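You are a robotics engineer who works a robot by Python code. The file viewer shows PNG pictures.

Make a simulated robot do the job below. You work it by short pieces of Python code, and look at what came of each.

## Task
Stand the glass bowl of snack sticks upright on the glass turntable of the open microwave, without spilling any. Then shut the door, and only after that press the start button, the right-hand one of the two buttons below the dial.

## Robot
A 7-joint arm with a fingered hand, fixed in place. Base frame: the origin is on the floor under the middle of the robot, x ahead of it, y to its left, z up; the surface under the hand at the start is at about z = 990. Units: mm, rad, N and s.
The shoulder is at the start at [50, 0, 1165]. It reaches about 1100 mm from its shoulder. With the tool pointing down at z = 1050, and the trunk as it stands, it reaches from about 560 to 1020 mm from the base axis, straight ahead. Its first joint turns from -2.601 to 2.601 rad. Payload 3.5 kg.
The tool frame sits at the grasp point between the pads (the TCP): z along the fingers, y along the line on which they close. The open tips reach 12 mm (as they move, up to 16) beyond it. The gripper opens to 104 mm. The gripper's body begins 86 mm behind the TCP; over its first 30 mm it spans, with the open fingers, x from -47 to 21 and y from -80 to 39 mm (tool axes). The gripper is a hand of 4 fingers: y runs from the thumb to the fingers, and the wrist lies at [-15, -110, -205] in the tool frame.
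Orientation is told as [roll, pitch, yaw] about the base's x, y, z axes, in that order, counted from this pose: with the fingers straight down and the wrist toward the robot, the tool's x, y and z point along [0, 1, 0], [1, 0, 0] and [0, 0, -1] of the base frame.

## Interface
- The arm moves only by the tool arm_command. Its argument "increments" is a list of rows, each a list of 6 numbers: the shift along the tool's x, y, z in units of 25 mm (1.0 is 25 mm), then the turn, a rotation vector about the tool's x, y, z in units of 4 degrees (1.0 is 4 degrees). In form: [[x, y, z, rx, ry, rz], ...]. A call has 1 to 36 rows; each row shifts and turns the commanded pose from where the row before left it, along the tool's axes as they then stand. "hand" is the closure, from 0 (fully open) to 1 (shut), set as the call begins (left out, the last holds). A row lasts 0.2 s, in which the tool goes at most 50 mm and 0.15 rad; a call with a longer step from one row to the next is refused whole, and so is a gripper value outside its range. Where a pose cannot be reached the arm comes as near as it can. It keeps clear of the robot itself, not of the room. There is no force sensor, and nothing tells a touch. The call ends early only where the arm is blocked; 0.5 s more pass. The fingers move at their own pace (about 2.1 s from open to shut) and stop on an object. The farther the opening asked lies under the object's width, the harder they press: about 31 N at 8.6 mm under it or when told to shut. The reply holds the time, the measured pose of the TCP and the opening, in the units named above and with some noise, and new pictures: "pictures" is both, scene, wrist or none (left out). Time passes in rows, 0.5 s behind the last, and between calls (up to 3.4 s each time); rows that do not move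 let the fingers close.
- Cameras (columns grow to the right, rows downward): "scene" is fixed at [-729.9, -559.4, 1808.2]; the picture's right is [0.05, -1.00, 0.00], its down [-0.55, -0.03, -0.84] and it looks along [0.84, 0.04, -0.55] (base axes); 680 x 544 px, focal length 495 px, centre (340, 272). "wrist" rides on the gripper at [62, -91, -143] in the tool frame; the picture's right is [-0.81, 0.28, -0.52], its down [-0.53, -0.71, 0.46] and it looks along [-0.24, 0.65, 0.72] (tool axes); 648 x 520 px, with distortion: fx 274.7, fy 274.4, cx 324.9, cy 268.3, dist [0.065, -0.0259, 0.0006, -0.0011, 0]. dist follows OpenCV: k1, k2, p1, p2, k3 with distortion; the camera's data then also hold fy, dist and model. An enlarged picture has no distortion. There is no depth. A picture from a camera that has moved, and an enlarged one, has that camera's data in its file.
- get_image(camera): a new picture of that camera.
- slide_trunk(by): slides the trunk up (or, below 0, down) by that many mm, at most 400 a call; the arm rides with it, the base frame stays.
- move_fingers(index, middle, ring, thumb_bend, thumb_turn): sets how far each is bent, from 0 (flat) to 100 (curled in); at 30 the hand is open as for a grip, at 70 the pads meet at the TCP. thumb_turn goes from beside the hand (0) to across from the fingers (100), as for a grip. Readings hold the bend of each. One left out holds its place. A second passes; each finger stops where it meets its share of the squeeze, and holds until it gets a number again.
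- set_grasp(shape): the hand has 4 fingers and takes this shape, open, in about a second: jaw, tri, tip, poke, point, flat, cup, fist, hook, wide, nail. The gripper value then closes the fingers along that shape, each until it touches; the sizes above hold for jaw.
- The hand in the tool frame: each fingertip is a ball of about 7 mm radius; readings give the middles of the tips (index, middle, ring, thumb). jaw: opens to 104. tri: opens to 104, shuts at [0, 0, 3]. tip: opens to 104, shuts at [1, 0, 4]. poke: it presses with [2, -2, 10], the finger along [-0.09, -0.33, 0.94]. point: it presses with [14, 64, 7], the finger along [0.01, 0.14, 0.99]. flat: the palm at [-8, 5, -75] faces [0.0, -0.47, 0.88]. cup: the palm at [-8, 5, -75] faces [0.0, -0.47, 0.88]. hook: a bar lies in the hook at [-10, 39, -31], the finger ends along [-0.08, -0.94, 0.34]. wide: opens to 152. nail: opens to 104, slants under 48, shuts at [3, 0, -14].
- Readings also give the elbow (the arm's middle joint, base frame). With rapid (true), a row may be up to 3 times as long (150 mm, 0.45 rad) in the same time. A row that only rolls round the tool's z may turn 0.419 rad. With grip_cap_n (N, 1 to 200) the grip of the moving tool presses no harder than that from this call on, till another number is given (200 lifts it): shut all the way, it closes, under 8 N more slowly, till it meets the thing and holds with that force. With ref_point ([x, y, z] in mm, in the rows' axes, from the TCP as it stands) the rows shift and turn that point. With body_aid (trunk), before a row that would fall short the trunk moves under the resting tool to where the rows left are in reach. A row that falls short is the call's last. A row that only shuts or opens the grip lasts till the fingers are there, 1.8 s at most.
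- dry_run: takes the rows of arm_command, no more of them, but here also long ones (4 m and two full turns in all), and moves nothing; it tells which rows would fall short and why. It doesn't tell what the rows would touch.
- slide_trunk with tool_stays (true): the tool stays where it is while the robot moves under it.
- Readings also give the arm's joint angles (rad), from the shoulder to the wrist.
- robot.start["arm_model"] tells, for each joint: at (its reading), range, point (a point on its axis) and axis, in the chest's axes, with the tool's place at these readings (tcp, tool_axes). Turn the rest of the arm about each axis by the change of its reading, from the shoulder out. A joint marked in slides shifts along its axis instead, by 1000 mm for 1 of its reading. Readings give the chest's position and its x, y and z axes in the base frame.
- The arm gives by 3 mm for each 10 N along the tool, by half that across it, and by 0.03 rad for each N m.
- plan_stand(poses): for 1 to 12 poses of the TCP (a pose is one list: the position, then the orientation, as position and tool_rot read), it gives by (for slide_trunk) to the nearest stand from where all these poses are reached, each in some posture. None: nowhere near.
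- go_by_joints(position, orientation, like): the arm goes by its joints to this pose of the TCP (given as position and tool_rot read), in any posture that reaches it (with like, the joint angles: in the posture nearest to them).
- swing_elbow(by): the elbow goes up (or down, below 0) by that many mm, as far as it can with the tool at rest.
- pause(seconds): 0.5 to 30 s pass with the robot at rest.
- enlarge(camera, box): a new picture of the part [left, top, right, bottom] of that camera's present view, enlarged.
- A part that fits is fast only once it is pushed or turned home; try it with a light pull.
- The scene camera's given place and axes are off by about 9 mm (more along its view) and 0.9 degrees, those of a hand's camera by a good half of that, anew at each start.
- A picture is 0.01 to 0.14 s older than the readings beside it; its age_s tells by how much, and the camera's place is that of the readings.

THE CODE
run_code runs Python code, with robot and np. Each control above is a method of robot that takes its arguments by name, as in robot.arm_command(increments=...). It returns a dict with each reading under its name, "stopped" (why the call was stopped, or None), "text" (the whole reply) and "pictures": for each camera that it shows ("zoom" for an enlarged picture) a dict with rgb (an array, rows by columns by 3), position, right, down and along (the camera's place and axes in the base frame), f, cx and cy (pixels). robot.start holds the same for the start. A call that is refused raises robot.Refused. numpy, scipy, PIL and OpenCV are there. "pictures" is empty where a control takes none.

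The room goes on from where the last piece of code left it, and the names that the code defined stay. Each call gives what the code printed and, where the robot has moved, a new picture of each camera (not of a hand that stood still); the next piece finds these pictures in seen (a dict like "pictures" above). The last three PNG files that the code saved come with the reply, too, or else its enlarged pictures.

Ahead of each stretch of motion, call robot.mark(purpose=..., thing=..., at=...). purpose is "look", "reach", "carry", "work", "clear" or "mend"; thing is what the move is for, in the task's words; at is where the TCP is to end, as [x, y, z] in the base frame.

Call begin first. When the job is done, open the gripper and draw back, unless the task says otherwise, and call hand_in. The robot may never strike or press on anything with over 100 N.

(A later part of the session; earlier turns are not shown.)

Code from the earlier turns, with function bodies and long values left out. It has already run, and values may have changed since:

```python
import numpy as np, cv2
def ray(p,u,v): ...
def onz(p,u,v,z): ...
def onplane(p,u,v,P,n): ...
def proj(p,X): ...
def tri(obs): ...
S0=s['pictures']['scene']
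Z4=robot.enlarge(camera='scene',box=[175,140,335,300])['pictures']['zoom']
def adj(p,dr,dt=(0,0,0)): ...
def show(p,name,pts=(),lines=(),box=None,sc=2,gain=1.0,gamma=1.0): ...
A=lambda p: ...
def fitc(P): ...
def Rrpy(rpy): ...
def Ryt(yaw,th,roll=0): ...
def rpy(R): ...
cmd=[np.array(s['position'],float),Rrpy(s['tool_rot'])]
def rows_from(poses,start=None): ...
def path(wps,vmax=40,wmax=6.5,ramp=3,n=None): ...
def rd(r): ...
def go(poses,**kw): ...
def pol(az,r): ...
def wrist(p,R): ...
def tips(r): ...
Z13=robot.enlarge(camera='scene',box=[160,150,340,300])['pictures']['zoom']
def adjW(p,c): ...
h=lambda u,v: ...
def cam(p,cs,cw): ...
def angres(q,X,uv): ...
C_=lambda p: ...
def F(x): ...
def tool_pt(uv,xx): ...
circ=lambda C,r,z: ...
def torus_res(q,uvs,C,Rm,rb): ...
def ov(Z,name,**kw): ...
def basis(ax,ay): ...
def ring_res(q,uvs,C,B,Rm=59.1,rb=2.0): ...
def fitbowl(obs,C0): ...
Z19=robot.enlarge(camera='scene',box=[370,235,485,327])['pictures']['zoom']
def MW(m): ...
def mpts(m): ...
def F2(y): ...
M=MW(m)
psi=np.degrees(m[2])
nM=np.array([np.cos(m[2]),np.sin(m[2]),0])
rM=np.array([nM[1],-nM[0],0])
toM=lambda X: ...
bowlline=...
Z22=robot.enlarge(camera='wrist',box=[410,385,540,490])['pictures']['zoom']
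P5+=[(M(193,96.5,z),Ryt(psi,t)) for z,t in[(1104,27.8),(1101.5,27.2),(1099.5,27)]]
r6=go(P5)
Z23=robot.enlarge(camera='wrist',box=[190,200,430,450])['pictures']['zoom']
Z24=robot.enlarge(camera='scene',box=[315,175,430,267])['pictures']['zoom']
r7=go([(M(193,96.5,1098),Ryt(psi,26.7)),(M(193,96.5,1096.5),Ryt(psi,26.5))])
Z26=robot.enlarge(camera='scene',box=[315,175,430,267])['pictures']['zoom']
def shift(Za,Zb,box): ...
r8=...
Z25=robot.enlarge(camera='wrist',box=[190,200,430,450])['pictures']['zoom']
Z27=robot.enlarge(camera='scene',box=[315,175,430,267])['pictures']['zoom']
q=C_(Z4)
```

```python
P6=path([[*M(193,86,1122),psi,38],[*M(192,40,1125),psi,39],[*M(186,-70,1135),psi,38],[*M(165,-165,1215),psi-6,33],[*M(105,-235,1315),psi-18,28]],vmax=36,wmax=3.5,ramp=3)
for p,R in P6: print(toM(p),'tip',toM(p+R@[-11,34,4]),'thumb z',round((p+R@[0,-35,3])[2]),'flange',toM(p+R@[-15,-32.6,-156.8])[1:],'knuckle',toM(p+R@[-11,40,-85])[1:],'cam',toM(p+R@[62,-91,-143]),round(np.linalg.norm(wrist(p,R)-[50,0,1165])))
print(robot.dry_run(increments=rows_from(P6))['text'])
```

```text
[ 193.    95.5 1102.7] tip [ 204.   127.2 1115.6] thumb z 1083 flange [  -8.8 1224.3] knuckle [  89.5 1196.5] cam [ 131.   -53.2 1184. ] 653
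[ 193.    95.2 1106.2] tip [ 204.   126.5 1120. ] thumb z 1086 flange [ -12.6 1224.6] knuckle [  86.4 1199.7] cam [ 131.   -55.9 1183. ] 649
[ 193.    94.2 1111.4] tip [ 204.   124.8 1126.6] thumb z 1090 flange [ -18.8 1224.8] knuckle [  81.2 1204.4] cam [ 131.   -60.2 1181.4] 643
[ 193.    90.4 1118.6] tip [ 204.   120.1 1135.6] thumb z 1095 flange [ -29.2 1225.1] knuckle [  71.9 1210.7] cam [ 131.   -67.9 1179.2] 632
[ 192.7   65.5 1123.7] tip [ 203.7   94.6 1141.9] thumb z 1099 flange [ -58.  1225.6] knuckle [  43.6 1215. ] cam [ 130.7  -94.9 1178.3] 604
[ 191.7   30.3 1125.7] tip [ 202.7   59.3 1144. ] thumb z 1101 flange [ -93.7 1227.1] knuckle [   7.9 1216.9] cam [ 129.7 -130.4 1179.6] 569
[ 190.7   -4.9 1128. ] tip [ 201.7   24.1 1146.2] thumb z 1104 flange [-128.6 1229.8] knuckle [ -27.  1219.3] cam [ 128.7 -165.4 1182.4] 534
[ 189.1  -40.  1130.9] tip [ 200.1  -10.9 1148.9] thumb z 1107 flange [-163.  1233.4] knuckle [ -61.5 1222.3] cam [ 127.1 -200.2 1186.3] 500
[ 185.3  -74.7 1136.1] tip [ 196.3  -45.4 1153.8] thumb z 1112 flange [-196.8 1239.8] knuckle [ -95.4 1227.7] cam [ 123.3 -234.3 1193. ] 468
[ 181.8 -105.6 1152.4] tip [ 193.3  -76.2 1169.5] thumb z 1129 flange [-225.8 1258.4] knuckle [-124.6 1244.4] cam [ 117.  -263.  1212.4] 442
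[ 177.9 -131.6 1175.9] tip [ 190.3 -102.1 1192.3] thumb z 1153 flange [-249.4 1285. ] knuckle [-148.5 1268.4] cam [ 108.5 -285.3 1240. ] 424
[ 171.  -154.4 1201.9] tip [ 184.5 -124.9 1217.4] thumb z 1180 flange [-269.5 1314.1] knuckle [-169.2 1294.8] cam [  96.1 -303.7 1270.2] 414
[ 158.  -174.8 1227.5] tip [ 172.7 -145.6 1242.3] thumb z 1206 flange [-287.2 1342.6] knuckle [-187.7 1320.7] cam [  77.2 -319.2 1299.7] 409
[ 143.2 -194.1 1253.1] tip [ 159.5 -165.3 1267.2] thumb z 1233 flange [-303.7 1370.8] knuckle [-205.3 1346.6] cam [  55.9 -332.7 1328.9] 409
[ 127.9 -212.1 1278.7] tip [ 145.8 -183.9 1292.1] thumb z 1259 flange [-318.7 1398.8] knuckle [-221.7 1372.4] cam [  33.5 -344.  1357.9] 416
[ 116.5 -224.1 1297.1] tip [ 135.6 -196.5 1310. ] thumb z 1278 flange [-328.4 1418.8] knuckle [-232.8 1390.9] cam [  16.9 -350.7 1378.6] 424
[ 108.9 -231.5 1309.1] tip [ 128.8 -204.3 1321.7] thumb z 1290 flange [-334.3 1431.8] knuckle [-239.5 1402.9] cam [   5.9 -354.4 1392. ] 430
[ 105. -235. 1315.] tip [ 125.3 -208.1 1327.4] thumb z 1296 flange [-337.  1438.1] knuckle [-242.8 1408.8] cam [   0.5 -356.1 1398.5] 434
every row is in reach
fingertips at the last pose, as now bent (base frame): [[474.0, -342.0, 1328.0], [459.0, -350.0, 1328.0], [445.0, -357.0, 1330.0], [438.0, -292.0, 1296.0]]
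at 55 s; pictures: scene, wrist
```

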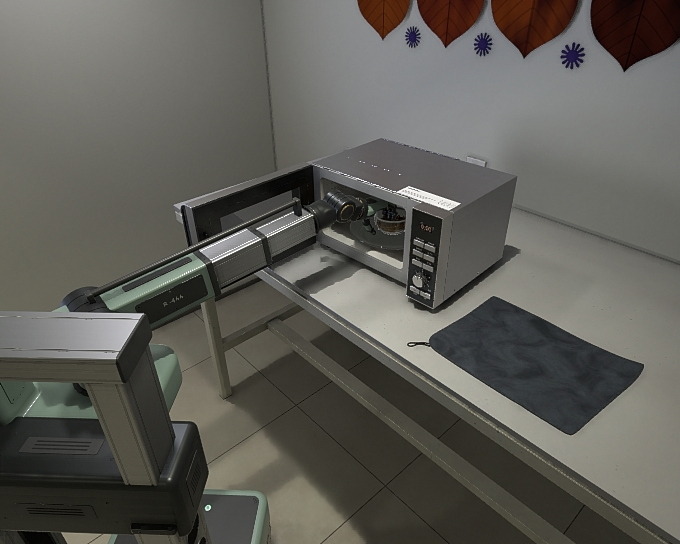

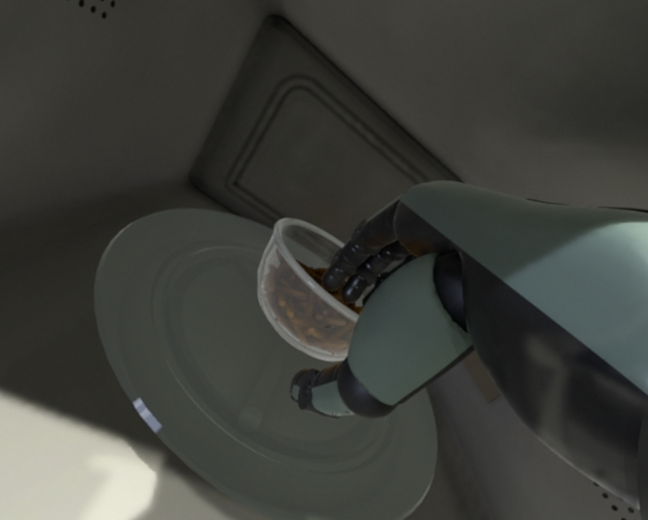

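```python
robot.mark(purpose='clear',thing='glass bowl of snack sticks',at=[float(v) for v in P6[-1][0]])
r9=go(P6)
robot.mark(purpose='reach',thing='microwave door',at=[float(v) for v in M(-45,-290,1245)])
r10=robot.set_grasp(shape='poke');rd(r10)
Z28=robot.enlarge(camera='scene',box=[330,195,430,275])['pictures']['zoom']
Z29=robot.enlarge(camera='scene',box=[205,105,320,197])['pictures']['zoom']
show(Z28,'a.png',gamma=.55);show(Z29,'b.png',pts=proj(C_(Z29),tips(r10)),gamma=.55)
```

```text
{'time_s': 59.2, 'stopped': None, 'position': [451.5, -316.4, 1316.3], 'finger_gap': 54.1, 'bend': [49.0, 49.0, 49.0, 50.0, 100.0], 'fingertips': [[5.8, 34.0, 4.0], [-10.9, 33.7, 4.2], [-27.5, 33.9, 0.4], [-0.3, -35.1, 3.2]], 'joint angles': [0.494, 2.274, 0.017, 0.017, -0.522, -1.25, 0.436], 'chest position': [-0.8, -0.5, 1164.2]} ypr [-59.9 -28.    0.3]
cmd [ 452.5 -317.  1315. ] [-59.9 -28.   -0. ]
{'time_s': 60.8, 'stopped': None, 'position': [451.6, -316.5, 1316.4], 'finger_gap': 0.0, 'bend': [67.0, 90.0, 92.0, 100.0, 95.0], 'fingertips': [[1.8, 5.8, 5.7], [-9.7, -4.2, -41.5], [-25.0, -6.3, -50.5], [11.0, 2.3, -38.9]], 'joint angles': [0.494, 2.274, 0.017, 0.017, -0.522, -1.25, 0.436], 'chest position': [-0.8, -0.5, 1164.2]} ypr [-59.9 -28.    0.3]
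cmd [ 452.5 -317.  1315. ] [-59.9 -28.   -0. ]
at 61 s; pictures: scene, wrist, a.png, b.png
```

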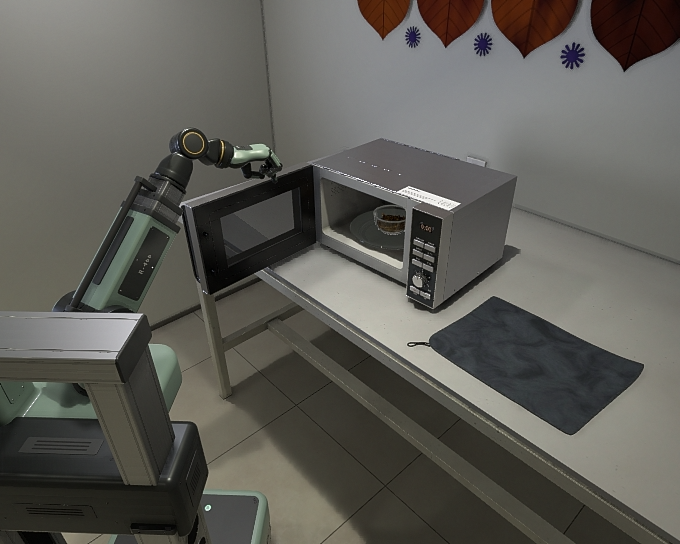

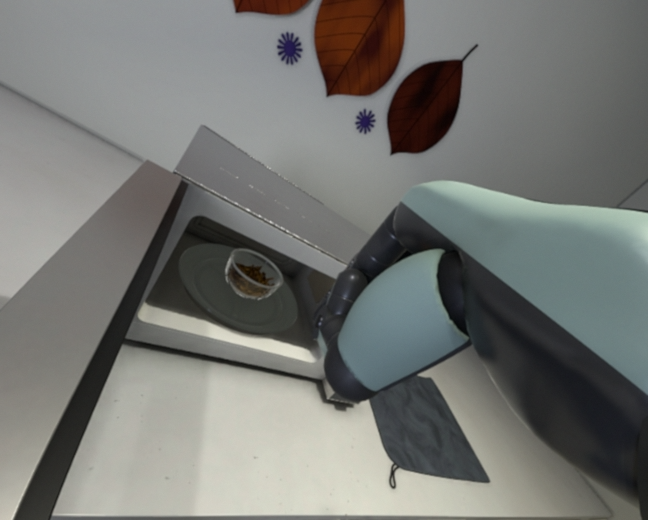

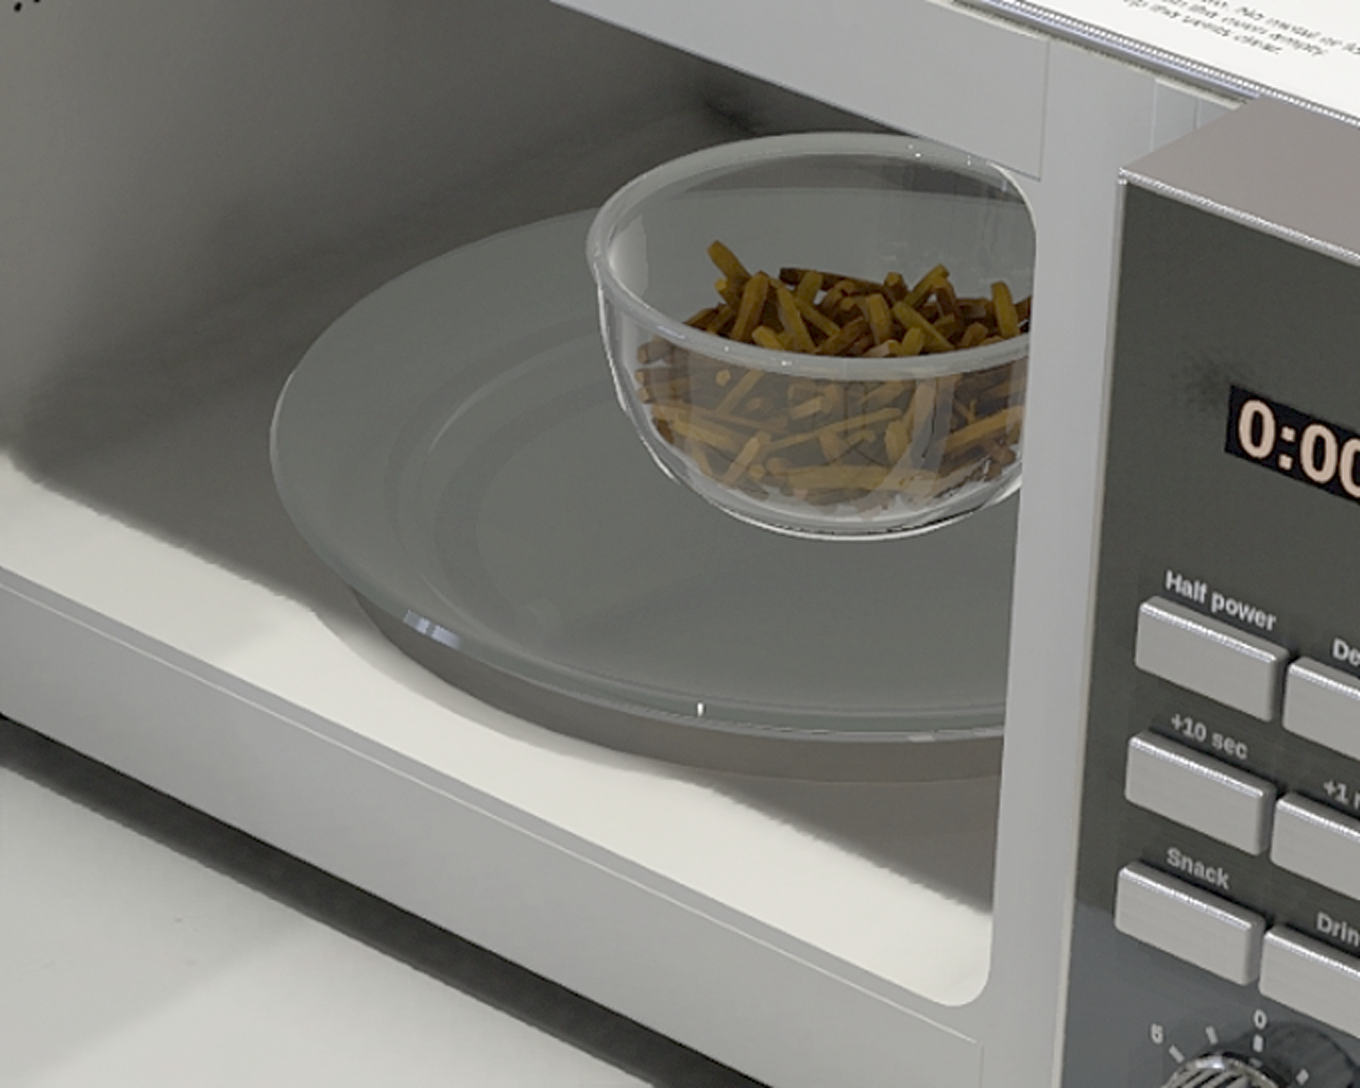

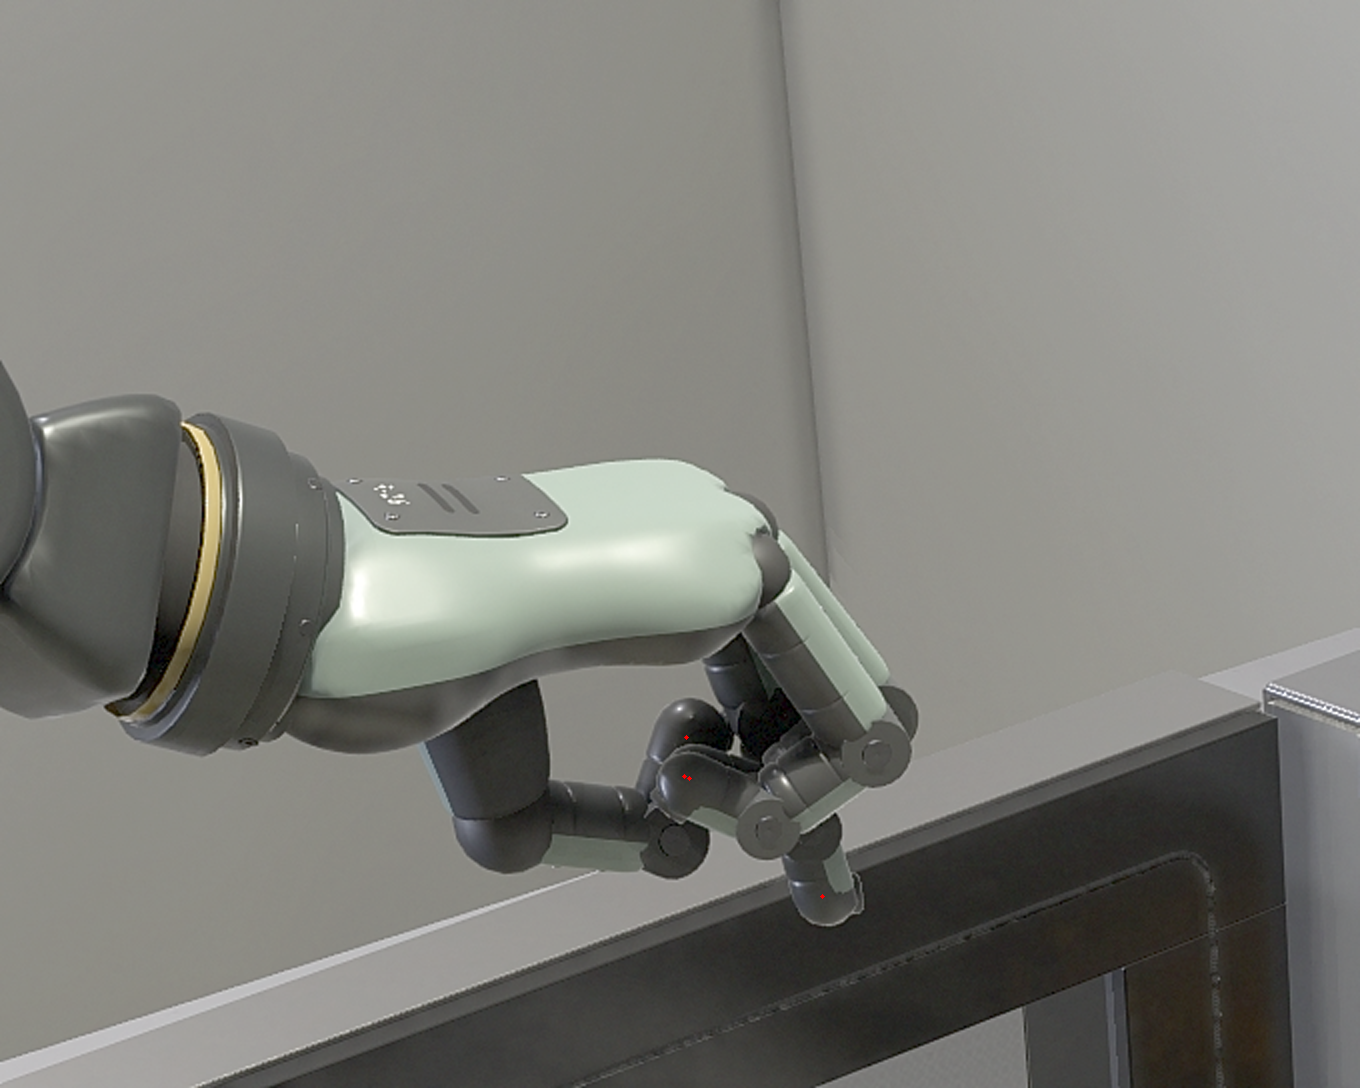

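```python
Z30=robot.enlarge(camera='wrist',box=[125,205,335,375])['pictures']['zoom']
show(Z30,'a.png',gamma=.6)
Rt=Rrpy(r10['tool_rot']);pt=np.array(r10['position'])
tp=lambda uv,xx:Rt.T@(onplane(C_(Z29),*h(*uv),pt+Rt[:,0]*xx,Rt[:,0])-pt)
print('ringPIP',tp((877,752),-38),'ringDIP',tp((768,829),-35),'midPIP',tp((885,718),-11),'idxDIP',tp((812,832),3),'thIP',tp((675,842),3),'thMP',tp((502,825),5),'idxtip',tp((824,895),1.8))
tc=np.array([1.8,5.8,5.7])
sph=[('iDIP',(3,9,-11),9),('iPIP',(7,22,-35),10),('mPIP',(-11,37,-36),10),('mDIP',(-10,11,-28),9),('rPIP',(-29,35,-42),10),('rDIP',(-27,7,-35),9),('tIP',(10,-14,-24),10),('tMP',(6,-43,-42),12),('palmR',(-37,25,-85),12),('palmL',(12,28,-85),12),('heel',(-35,-35,-115),14),('flange',(-15,-65,-145),36),('cam',(62,-91,-143),25),('wrist',(-15,-110,-205),55)]
H=np.array([3.25,-12.75])
def uw(g): g=np.radians(g);return np.array([np.cos(g),-np.sin(g)]),np.array([-np.sin(g),-np.cos(g)])
def boxd(q,lo,hi): d=np.maximum(np.array(lo)-q,q-np.array(hi));return np.linalg.norm(np.maximum(d,0))+min(d.max(),0)
def doord(X,g):
    q=toM(X);u,w=uw(g);q=np.array([(q[:2]-H)@u,(q[:2]-H)@w,q[2]])
    return min(boxd(q,[-3,-12,1007],[408,30,1272.5]),boxd(q,[355,30,1020],[400,70,1260]))
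def wp(g,off,z,yo,th,ro,rho=285):
    u,w=uw(g);ab=H+rho*u+(37+off)*w;R=Ryt(psi-yo,th,ro);return [*(M(ab[0],ab[1],z)-R@tc),psi-yo,th,ro]
def chk(P,gf):
    for p,R in P:
        t=toM(p+R@tc);g=gf(t);c=min((doord(p+R@np.array(s_),g)-r_,n_) for n_,s_,r_ in sph)
        wv=wrist(p,R)-[50,0,1165];bend=np.degrees(np.arccos(wv@R@[0,.6,.8]/np.linalg.norm(wv)))
        bo=min(doord(np.array([50,0,1165])+wv*k,g) for k in np.linspace(.3,.9,13))-60
        print(t,'g %.1f tip %.1f min %.1f %s boom %.0f L %.0f el %.0f bend %.0f'%(g,doord(p+R@tc,g)-7,*c,bo,np.linalg.norm(wv),np.degrees(np.arcsin(wv[2]/np.linalg.norm(wv))),bend))
def gf(t):
    d=t[:2]-H;r_=np.linalg.norm(d);g=np.degrees(np.arctan2(-d[1],d[0])-np.arcsin(37/r_));return min(89.7,g) if t[2]<1265 else 89.7
P7=path([wp(89.7,-70,1318,27,29,-8,262),wp(89.7,5,1308,38,31,-16,276),wp(89.7,28,1275,43,34,-20,283),wp(89.7,14,1250,45,36,-20)],vmax=32,wmax=4.5,ramp=2)
chk(P7,gf)
print(robot.dry_run(increments=rows_from(P7))['text'])
```

```text
ringPIP [-38.   28.4 -34.8] ringDIP [-35.    0.7 -34.5] midPIP [-11.   37.4 -25.6] idxDIP [ 3.  12.2 -7.4] thIP [  3.  -13.4 -25.3] thMP [  5.  -40.9 -51.8] idxtip [1.8 6.3 5.7]
[  98.5 -233.5 1313.8] g 89.7 tip 84.9 min 70.3 tMP boom 84 L 434 el 40 bend 73
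[  83.3 -245.6 1315.7] g 89.7 tip 72.6 min 60.3 tMP boom 83 L 435 el 40 bend 77
[  59.6 -261.7 1317.5] g 89.7 tip 55.3 min 51.5 tMP boom 85 L 443 el 40 bend 83
[  37.2 -274.8 1318. ] g 89.7 tip 42.9 min 50.6 tIP boom 86 L 457 el 38 bend 89
[  14.  -282.5 1317. ] g 89.7 tip 37.5 min 48.8 tMP boom 85 L 477 el 36 bend 95
[ -10.4 -285.5 1314.1] g 89.7 tip 34.6 min 47.0 tIP boom 83 L 501 el 33 bend 100
[ -32.2 -287.9 1309.6] g 89.7 tip 30.7 min 45.3 iDIP boom 83 L 526 el 30 bend 105
[ -49.2 -292.5 1298.9] g 89.7 tip 28.7 min 43.4 iDIP boom 79 L 544 el 27 bend 110
[ -60.3 -296.1 1275.3] g 89.7 tip 28.1 min 38.3 iDIP boom 71 L 552 el 23 bend 113
[ -52.5 -297.5 1257.6] g 89.7 tip 20.2 min 27.5 iDIP boom 63 L 542 el 21 bend 113
[ -46.3 -298.  1250. ] g 89.7 tip 14.0 min 21.4 iDIP boom 59 L 536 el 20 bend 113
every row is in reach
fingertips at the last pose, as now bent (base frame): [[507.0, -162.0, 1251.0], [511.0, -126.0, 1284.0], [498.0, -116.0, 1293.0], [528.0, -135.0, 1280.0]]
at 61 s; pictures: scene, wrist, a.png
```

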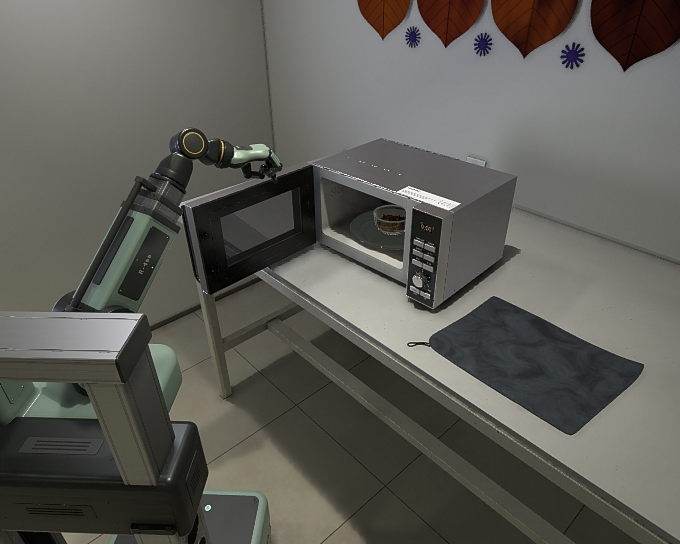

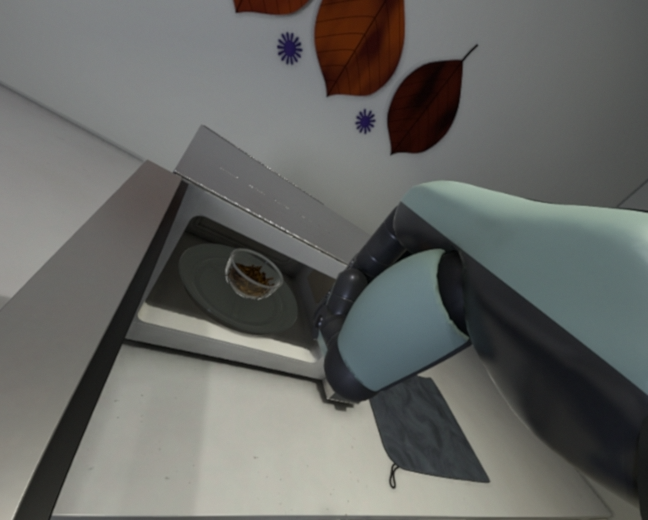

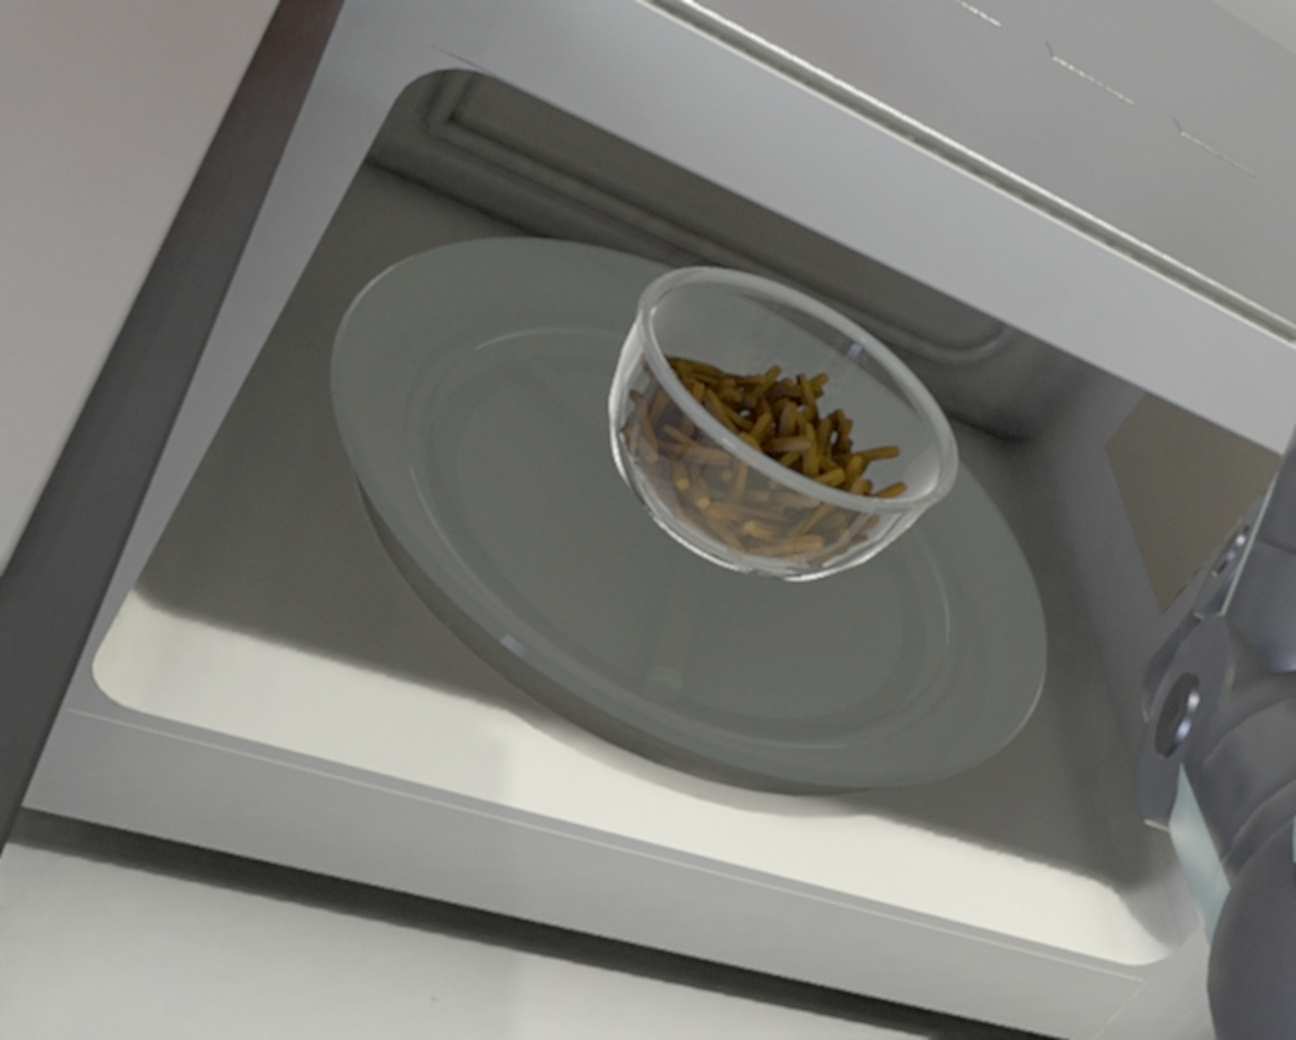

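```python
sph=[('iDIP',(3,12,-7.5),8),('iPIP',(7,24,-33),10),('mPIP',(-11,35,-28),10),('mDIP',(-10,6,-26),9),('rPIP',(-29,28,-35),10),('rDIP',(-27,1,-34),9),('tIP',(10,-13,-25),10),('tMP',(6,-41,-52),12),('palmR',(-37,25,-85),12),('palmL',(12,28,-85),12),('heel',(-35,-35,-115),14),('flange',(-15,-65,-145),36),('cam',(62,-91,-143),25),('wrist',(-15,-110,-205),55)]
P7=path([wp(89.7,-70,1316,23,29,-8,258),wp(89.7,3,1305,28,32,-16,272),wp(89.7,25,1275,32,35,-21,279),wp(89.7,12,1251,34,38,-22,280)],vmax=32,wmax=4.5,ramp=2)
chk(P7,gf)
keep=[cmd[0].copy(),cmd[1].copy()]
cmd[0],cmd[1]=P7[-1]
def sweep():
    return path([wp(88,0,1249,35,39,-22,280),wp(80,0,1248,39,41,-21,280),wp(70,0,1248,43,42,-19,280),wp(60,0,1248,46,43,-17,280),wp(50,0,1248,46,44,-14,281),wp(40,0,1248,44,46,-11,283),wp(30,0,1248,39,50,-8,286),wp(20,0,1248,32,56,-5,290),wp(10,0,1248,24,62,-2,294),wp(4,0,1248,19,66,0,297)],vmax=26,wmax=4.5,ramp=3)
P8=sweep();print();chk(P8,gf)
cmd[0],cmd[1]=keep
print(len(P7+P8),robot.dry_run(increments=rows_from((P7+P8)[:36]))['text'])
```

```text
[  98.2 -233.5 1313.7] g 89.7 tip 84.6 min 77.0 tIP boom 85 L 433 el 40 bend 73
[  82.4 -245.3 1315.1] g 89.7 tip 71.5 min 66.1 tIP boom 84 L 434 el 40 bend 77
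[  56.9 -260.6 1315.9] g 89.7 tip 52.3 min 53.3 tIP boom 85 L 440 el 40 bend 82
[  30.2 -273.7 1315.8] g 89.7 tip 38.4 min 49.6 tIP boom 87 L 452 el 38 bend 87
[   1.4 -279.8 1313.2] g 89.7 tip 33.7 min 45.8 tIP boom 85 L 469 el 35 bend 92
[ -27.2 -283.3 1307.7] g 89.7 tip 28.2 min 41.5 iDIP boom 86 L 491 el 32 bend 96
[ -46.5 -288.3 1297.1] g 89.7 tip 25.4 min 38.4 iDIP boom 85 L 507 el 28 bend 100
[ -57.3 -292.  1276.2] g 89.7 tip 25.2 min 33.5 iDIP boom 78 L 516 el 24 bend 104
[ -50.3 -292.8 1258.9] g 89.7 tip 18.1 min 23.3 iDIP boom 69 L 508 el 21 bend 104
[ -44.3 -293.  1251. ] g 89.7 tip 12.0 min 17.3 iDIP boom 64 L 502 el 20 bend 104

[ -37.9 -293.3 1250.2] g 89.7 tip 5.6 min 11.0 iDIP boom 62 L 498 el 20 bend 104
[ -25.  -293.8 1249.1] g 88.2 tip 0.0 min 5.4 iDIP boom 60 L 490 el 20 bend 103
[  -5.5 -294.8 1248.3] g 84.2 tip -0.0 min 5.3 iDIP boom 65 L 479 el 20 bend 103
[  20.4 -294.6 1248. ] g 79.0 tip -0.0 min 5.1 iDIP boom 76 L 468 el 20 bend 102
[  46.2 -291.9 1248. ] g 73.7 tip 0.0 min 4.8 iDIP boom 89 L 458 el 20 bend 101
[  71.5 -286.8 1248. ] g 68.5 tip -0.0 min 4.5 iDIP boom 104 L 450 el 20 bend 99
[  96.2 -279.4 1248. ] g 63.3 tip 0.0 min 4.1 iDIP boom 121 L 445 el 21 bend 97
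[ 120.1 -269.9 1248. ] g 58.0 tip 0.0 min 3.8 iDIP boom 140 L 437 el 21 bend 93
[ 143.3 -258.8 1248. ] g 52.8 tip -0.0 min 3.6 iDIP boom 152 L 430 el 21 bend 89
[ 165.3 -245.6 1248. ] g 47.7 tip 0.0 min 3.5 iDIP boom 162 L 425 el 21 bend 84
[ 186.5 -231.2 1248. ] g 42.5 tip -0.0 min 3.5 iDIP boom 170 L 420 el 21 bend 78
[ 205.7 -214.1 1248. ] g 37.4 tip 0.0 min 3.7 iDIP boom 178 L 416 el 20 bend 71
[ 224.  -196.2 1248. ] g 32.3 tip 0.0 min 4.1 iDIP boom 185 L 411 el 19 bend 62
[ 241.5 -177.7 1248. ] g 27.4 tip 0.0 min 4.7 iDIP boom 191 L 408 el 18 bend 53
[ 255.1 -158.9 1248. ] g 22.8 tip 0.0 min 5.3 iDIP boom 197 L 408 el 16 bend 44
[ 267.3 -140.  1248. ] g 18.5 tip 0.0 min 5.9 iDIP boom 201 L 413 el 14 bend 35
[ 277.6 -120.1 1248. ] g 14.2 tip -0.0 min 6.5 iDIP boom 205 L 421 el 12 bend 26
[ 286.4 -100.1 1248. ] g 10.0 tip 0.0 min 7.0 iDIP boom 209 L 434 el 11 bend 17
[ 292.1  -85.3 1248. ] g 7.0 tip 0.0 min 7.5 iDIP boom 210 L 445 el 9 bend 12
[ 295.4  -75.3 1248. ] g 5.0 tip 0.0 min 7.8 iDIP boom 211 L 454 el 8 bend 9
[ 296.9  -70.4 1248. ] g 4.0 tip -0.0 min 7.9 iDIP boom 211 L 459 el 8 bend 8
31 every row is in reach
fingertips at the last pose, as now bent (base frame): [[447.0, -569.0, 1249.0], [414.0, -534.0, 1259.0], [396.0, -533.0, 1260.0], [433.0, -529.0, 1263.0]]
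at 61 s; pictures: scene, wrist
```

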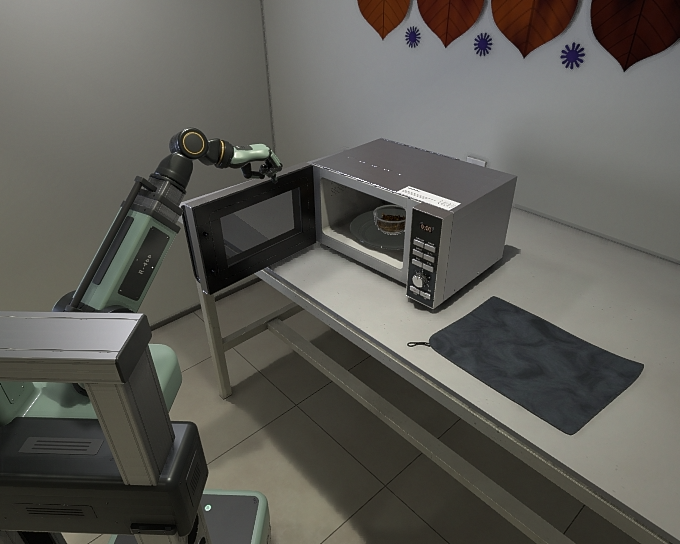

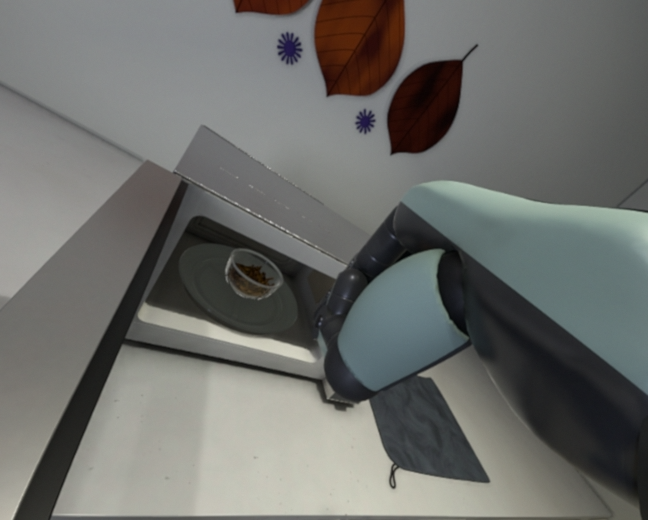

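```python
keep=[cmd[0].copy(),cmd[1].copy()]
cmd[0],cmd[1]=P7[-1]
def sweep():
    return path([wp(88,0,1249,35,38,-21,280),wp(80,0,1248,40,39,-16,280),wp(70,0,1248,47,39,-8,281),wp(60,0,1248,55,38,3,282),wp(50,0,1248,63,35,15,284),wp(40,0,1248,72,30,28,287),wp(30,0,1248,81,23,42,291),wp(20,0,1248,91,14,56,296),wp(10,0,1248,100,6,68,301),wp(4,0,1248,104,2,74,304)],vmax=26,wmax=6,ramp=3)
P8=sweep();chk(P8,gf)
df=np.array([-.09,-.33,.94]);print([np.round([(R@df)@rM,(R@df)@nM,(R@df)[2]],2).tolist() for p,R in P8[::3]+P8[-1:]])
cmd[0],cmd[1]=keep
d=robot.dry_run(increments=rows_from((P7+P8)[:36]));print(len(P7+P8),d['text'])
if 'every row is in reach' in d['text']:
    robot.mark(purpose='reach',thing='microwave door',at=[float(v) for v in P7[-1][0]])
    r11=go(P7)
```

```text
[ -38.1 -293.3 1250.3] g 89.7 tip 5.8 min 11.1 iDIP boom 62 L 498 el 20 bend 104
[ -25.6 -293.8 1249.1] g 88.3 tip 0.0 min 5.2 iDIP boom 61 L 489 el 21 bend 103
[  -6.8 -294.7 1248.3] g 84.5 tip -0.0 min 4.8 iDIP boom 65 L 476 el 21 bend 102
[  18.4 -294.8 1248. ] g 79.4 tip 0.0 min 4.3 iDIP boom 75 L 460 el 22 bend 101
[  43.4 -292.8 1248. ] g 74.3 tip -0.0 min 3.7 iDIP boom 87 L 446 el 23 bend 99
[  67.7 -288.8 1248. ] g 69.4 tip 0.0 min 3.2 iDIP boom 101 L 433 el 24 bend 96
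[  88.7 -283.5 1248. ] g 65.0 tip -0.0 min 2.7 iDIP boom 113 L 423 el 25 bend 94
[ 108.  -277.1 1248. ] g 60.9 tip -0.0 min 2.4 iDIP boom 125 L 415 el 25 bend 91
[ 126.7 -269.5 1248. ] g 56.9 tip -0.0 min 2.1 iDIP boom 138 L 409 el 26 bend 88
[ 144.6 -261.2 1248. ] g 52.9 tip 0.0 min 1.9 iDIP boom 145 L 404 el 26 bend 85
[ 161.  -251.9 1248. ] g 49.2 tip -0.0 min 1.9 iDIP boom 151 L 402 el 27 bend 82
[ 176.3 -242.4 1248. ] g 45.6 tip -0.0 min 1.9 iDIP boom 156 L 402 el 27 bend 79
[ 190.7 -232.6 1248. ] g 42.2 tip 0.0 min 2.1 iDIP boom 161 L 404 el 26 bend 76
[ 203.8 -221.6 1248. ] g 38.8 tip 0.0 min 2.5 iDIP boom 166 L 407 el 26 bend 74
[ 216.  -210.2 1248. ] g 35.5 tip -0.0 min 3.0 iDIP boom 171 L 410 el 26 bend 71
[ 227.9 -198.9 1248. ] g 32.4 tip -0.0 min 3.6 iDIP boom 175 L 414 el 25 bend 68
[ 239.3 -187.7 1248. ] g 29.3 tip 0.0 min 4.4 iDIP boom 180 L 419 el 24 bend 66
[ 249.4 -176.1 1248. ] g 26.4 tip -0.0 min 5.2 iDIP boom 185 L 425 el 23 bend 64
[ 258.5 -163.7 1248. ] g 23.4 tip -0.0 min 6.2 iDIP boom 190 L 433 el 22 bend 62
[ 267.5 -150.6 1248. ] g 20.4 tip -0.0 min 7.3 iDIP boom 195 L 443 el 21 bend 61
[ 276.4 -136.3 1248. ] g 17.2 tip -0.0 min 8.4 iDIP boom 201 L 454 el 19 bend 59
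[ 284.6 -120.4 1248. ] g 13.9 tip 0.0 min 9.6 iDIP boom 201 L 468 el 18 bend 58
[ 292.7 -102.8 1248. ] g 10.3 tip 0.0 min 10.7 iDIP boom 196 L 485 el 16 bend 58
[ 298.5  -87.8 1248. ] g 7.3 tip 0.0 min 11.5 iDIP boom 189 L 500 el 15 bend 57
[ 302.1  -76.6 1248. ] g 5.1 tip 0.0 min 12.0 iDIP boom 184 L 511 el 14 bend 57
[ 303.9  -70.9 1248. ] g 4.0 tip 0.0 min 12.2 iDIP boom 181 L 517 el 14 bend 57
[[0.5, -0.03, -0.86], [0.45, 0.01, -0.89], [0.34, 0.1, -0.94], [0.2, 0.23, -0.95], [0.06, 0.36, -0.93], [-0.07, 0.51, -0.86], [-0.15, 0.67, -0.73], [-0.15, 0.83, -0.54], [-0.1, 0.92, -0.38], [-0.1, 0.93, -0.36]]
36 would fall short: row 21 (row 21: joint 3, 4 at its end (1 is at the shoulder); short by 9.0 mm and 0.035 rad; another posture of the arm reaches the last pose; with body_aid the robot looks for a place from which the rows are in reach)
fingertips at the last pose, as now bent (base frame): [[441.0, -575.0, 1249.0], [422.0, -529.0, 1251.0], [417.0, -517.0, 1238.0], [423.0, -539.0, 1269.0]]
at 61 s; pictures: scene, wrist
```

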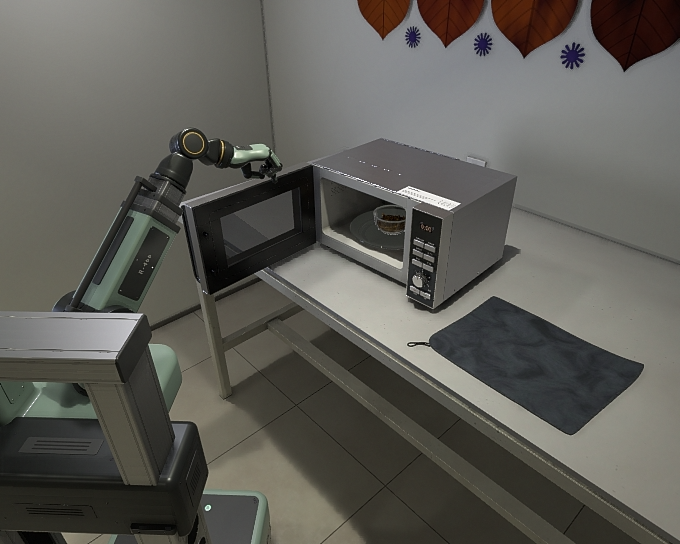

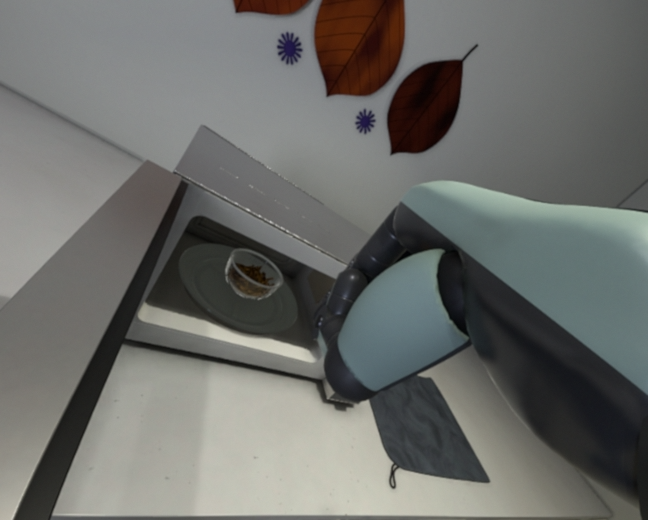

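```python
P7=path([wp(89.7,-70,1316,23,29,-8,248),wp(89.7,3,1305,28,32,-16,257),wp(89.7,25,1275,32,35,-21,261),wp(89.7,12,1251,34,38,-22,262)],vmax=32,wmax=4.5,ramp=2)
keep=[cmd[0].copy(),cmd[1].copy()]
cmd[0],cmd[1]=P7[-1]
def sweep():
    return path([wp(88,0,1249,35,39,-21,262),wp(80,0,1248,41,41,-17,262),wp(70,0,1248,48,42,-10,262),wp(60,0,1248,56,42,0,262),wp(50,0,1248,64,39,12,263),wp(40,0,1248,73,34,26,266),wp(30,0,1248,82,26,41,271),wp(20,0,1248,91,16,56,278),wp(10,0,1248,100,7,68,286),wp(5,0,1248,103,3,73,290)],vmax=26,wmax=6.5,ramp=3)
P8=sweep()
cmd[0],cmd[1]=keep
chk(P7+P8,gf)
d=robot.dry_run(increments=rows_from((P7+P8)[:36]));print(len(P7+P8),d['text'])
if 'every row is in reach' in d['text']:
    robot.mark(purpose='reach',thing='microwave door',at=[float(v) for v in P7[-1][0]])
    r11=go(P7)
```

```text
[  97.7 -232.4 1313.7] g 89.7 tip 84.2 min 76.6 tIP boom 84 L 435 el 40 bend 73
[  81.  -242.  1315.1] g 89.7 tip 70.3 min 65.2 tIP boom 82 L 437 el 40 bend 77
[  54.7 -254.1 1315.9] g 89.7 tip 50.8 min 52.6 tIP boom 81 L 446 el 39 bend 82
[  27.3 -263.4 1315.7] g 89.7 tip 37.5 min 49.3 tIP boom 81 L 461 el 37 bend 87
[  -1.3 -267.2 1312.9] g 89.7 tip 33.4 min 45.4 tIP boom 78 L 479 el 34 bend 91
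[ -29.  -269.2 1307.2] g 89.7 tip 27.9 min 41.2 iDIP boom 78 L 501 el 31 bend 95
[ -47.3 -272.  1296.3] g 89.7 tip 25.4 min 38.2 iDIP boom 76 L 518 el 28 bend 99
[ -57.4 -274.1 1275.6] g 89.7 tip 25.2 min 33.3 iDIP boom 67 L 527 el 24 bend 102
[ -50.3 -274.8 1258.8] g 89.7 tip 17.9 min 23.1 iDIP boom 58 L 520 el 21 bend 103
[ -44.4 -275.  1251. ] g 89.7 tip 12.0 min 17.3 iDIP boom 54 L 514 el 20 bend 103
[ -38.  -275.3 1250.2] g 89.7 tip 5.7 min 11.0 iDIP boom 51 L 508 el 20 bend 102
[ -25.3 -275.9 1249. ] g 88.1 tip 0.0 min 5.3 iDIP boom 51 L 498 el 20 bend 101
[  -5.9 -276.9 1248.3] g 83.9 tip 0.0 min 5.1 iDIP boom 58 L 487 el 20 bend 101
[  20.  -276.8 1248. ] g 78.3 tip -0.0 min 4.6 iDIP boom 70 L 475 el 20 bend 100
[  45.5 -274.  1248. ] g 72.8 tip 0.0 min 4.2 iDIP boom 86 L 463 el 20 bend 98
[  70.3 -268.6 1248. ] g 67.3 tip -0.0 min 3.7 iDIP boom 104 L 452 el 21 bend 96
[  92.1 -262.  1248. ] g 62.3 tip 0.0 min 3.4 iDIP boom 122 L 443 el 22 bend 93
[ 112.1 -254.  1248. ] g 57.7 tip -0.0 min 3.2 iDIP boom 139 L 436 el 22 bend 90
[ 130.5 -245.4 1248. ] g 53.3 tip -0.0 min 2.9 iDIP boom 149 L 431 el 23 bend 87
[ 147.1 -236.1 1248. ] g 49.2 tip 0.0 min 2.7 iDIP boom 157 L 428 el 23 bend 84
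[ 162.4 -227.  1248. ] g 45.4 tip 0.0 min 2.8 iDIP boom 164 L 426 el 23 bend 81
[ 176.5 -217.5 1248. ] g 41.8 tip -0.0 min 2.9 iDIP boom 169 L 425 el 23 bend 79
[ 189.3 -206.8 1248. ] g 38.3 tip -0.0 min 3.2 iDIP boom 175 L 426 el 23 bend 76
[ 201.4 -196.2 1248. ] g 34.9 tip -0.0 min 3.7 iDIP boom 181 L 428 el 23 bend 73
[ 213.3 -185.8 1248. ] g 31.7 tip 0.0 min 4.2 iDIP boom 185 L 430 el 23 bend 70
[ 224.9 -175.1 1248. ] g 28.5 tip 0.0 min 4.9 iDIP boom 190 L 433 el 22 bend 68
[ 235.3 -163.7 1248. ] g 25.4 tip 0.0 min 5.8 iDIP boom 195 L 437 el 21 bend 65
[ 245.1 -151.3 1248. ] g 22.2 tip 0.0 min 6.8 iDIP boom 201 L 444 el 20 bend 63
[ 255.3 -138.  1248. ] g 18.9 tip 0.0 min 7.9 iDIP boom 206 L 453 el 19 bend 61
[ 265.1 -123.  1248. ] g 15.4 tip 0.0 min 9.1 iDIP boom 203 L 465 el 18 bend 60
[ 274.6 -106.1 1248. ] g 11.6 tip -0.0 min 10.3 iDIP boom 198 L 482 el 16 bend 59
[ 281.9  -91.8 1248. ] g 8.5 tip -0.0 min 11.2 iDIP boom 192 L 495 el 15 bend 59
[ 286.6  -80.7 1248. ] g 6.2 tip 0.0 min 11.7 iDIP boom 187 L 506 el 14 bend 58
[ 288.9  -74.9 1248. ] g 5.0 tip 0.0 min 12.0 iDIP boom 184 L 512 el 14 bend 58
34 every row is in reach
fingertips at the last pose, as now bent (base frame): [[448.0, -561.0, 1249.0], [429.0, -515.0, 1251.0], [423.0, -503.0, 1239.0], [430.0, -525.0, 1269.0]]
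{'time_s': 63.4, 'stopped': None, 'position': [521.5, -171.5, 1251.9], 'finger_gap': 0.0, 'bend': [71.0, 93.0, 95.0, 100.0, 100.0], 'fingertips': [[1.8, 1.0, 3.4], [-9.7, -4.5, -47.1], [-25.0, -7.3, -55.1], [5.3, -2.8, -40.4]], 'joint angles': [-0.093, 1.916, 0.058, 0.058, -1.419, -1.789, 0.951], 'chest position': [-0.7, -1.0, 1165.0]} ypr [-75.9 -38.1 -22.1]
cmd [ 520.9 -171.  1252.1] [-75.9 -38.  -22. ]
at 63 s; pictures: scene, wrist
```

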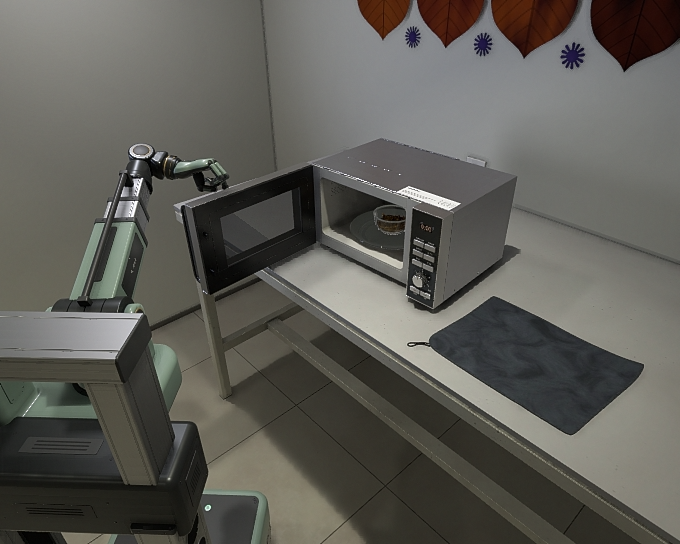

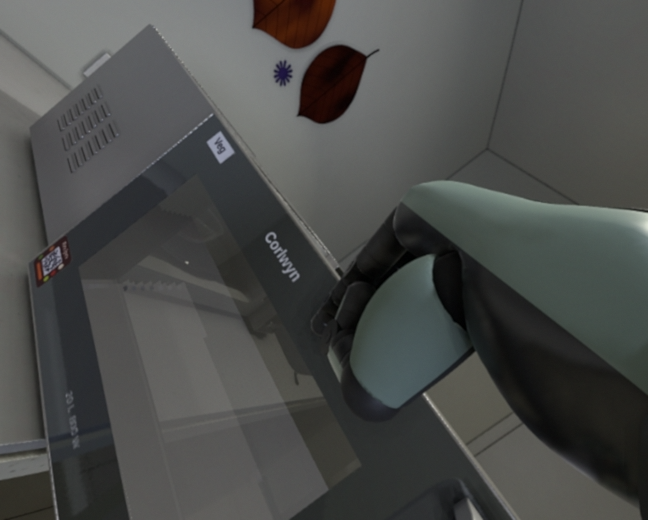

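```python
tc=np.array([1.8,1.0,3.4])
P8=path([wp(88,0,1249,35,39,-21,262),wp(80,0,1248,41,42,-17,262),wp(70,0,1248,48,43,-10,262),wp(60,0,1248,56,43,0,262),wp(50,0,1248,64,40,12,263),wp(40,0,1248,73,35,26,266),wp(30,0,1248,82,27,41,271),wp(20,0,1248,91,17,56,278),wp(10,0,1248,100,7,68,286),wp(3,0,1248,104,2,75,290)],vmax=26,wmax=6.5,ramp=3)
for g,off in[(2,0),(1.1,0),(0.3,0),(0,-1.5)]:
    w_=wp(g,off,1248,104,2,75,290);P8.append((np.array(w_[:3]),Ryt(*w_[3:])))
sph[0]=('iDIP',(3,9,-9),8)
chk(P8[::3],gf)
d=robot.dry_run(increments=rows_from(P8));print(len(P8),d['text'])
if 'every row is in reach' in d['text']:
    robot.mark(purpose='work',thing='microwave door',at=[float(v) for v in P8[-1][0]])
    r12=go(P8);print([toM(t) for t in tips(r12)])
    Z31=robot.enlarge(camera='scene',box=[355,175,470,267])['pictures']['zoom']
    show(Z31,'a.png',gamma=.6)
```

```text
[ -41.7 -277.7 1249.5] g 89.7 tip 9.4 min 13.4 iDIP boom 50 L 510 el 20 bend 102
[  15.  -277.1 1248. ] g 79.4 tip 0.0 min 3.3 iDIP boom 65 L 477 el 20 bend 100
[  86.8 -263.8 1248. ] g 63.5 tip -0.0 min 1.9 iDIP boom 115 L 444 el 21 bend 93
[ 142.3 -239.  1248. ] g 50.4 tip 0.0 min 1.1 iDIP boom 151 L 428 el 23 bend 84
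[ 184.9 -210.6 1248. ] g 39.5 tip 0.0 min 1.5 iDIP boom 169 L 425 el 23 bend 76
[ 220.4 -179.4 1248. ] g 29.7 tip -0.0 min 3.2 iDIP boom 184 L 432 el 22 bend 68
[ 250.6 -144.1 1248. ] g 20.4 tip -0.0 min 6.2 iDIP boom 200 L 449 el 19 bend 61
[ 278.7  -98.5 1248. ] g 9.9 tip -0.0 min 10.1 iDIP boom 193 L 490 el 16 bend 58
[ 290.9  -64.9 1248. ] g 3.0 tip 0.0 min 11.9 iDIP boom 178 L 522 el 13 bend 57
[ 293.1  -51.3 1248. ] g 0.3 tip 0.0 min 12.2 iDIP boom 172 L 536 el 13 bend 57
29 every row is in reach
fingertips at the last pose, as now bent (base frame): [[466.0, -582.0, 1248.0], [441.0, -537.0, 1250.0], [436.0, -525.0, 1237.0], [446.0, -545.0, 1263.0]]
{'time_s': 69.3, 'stopped': None, 'position': [461.8, -576.0, 1248.5], 'finger_gap': 0.0, 'bend': [71.0, 93.0, 95.0, 100.0, 100.0], 'fingertips': [[2.0, -0.3, 2.4], [-9.7, -4.5, -47.1], [-25.0, -7.3, -55.1], [5.3, -2.8, -40.4]], 'joint angles': [0.723, 1.792, 0.068, 0.068, -1.194, -1.005, 2.557], 'chest position': [-1.1, -1.4, 1164.9]} ypr [-146.1   -2.    74.9]
cmd [ 464.5 -578.2 1247.1] [-145.9   -2.    75. ]
[array([ 292. ,  -52.3, 1249.8]), array([ 275.4, -100.5, 1251.3]), array([ 270.2, -111.3, 1238.5]), array([ 279.1,  -90.8, 1264. ])]
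at 69 s; pictures: scene, wrist, a.png
```

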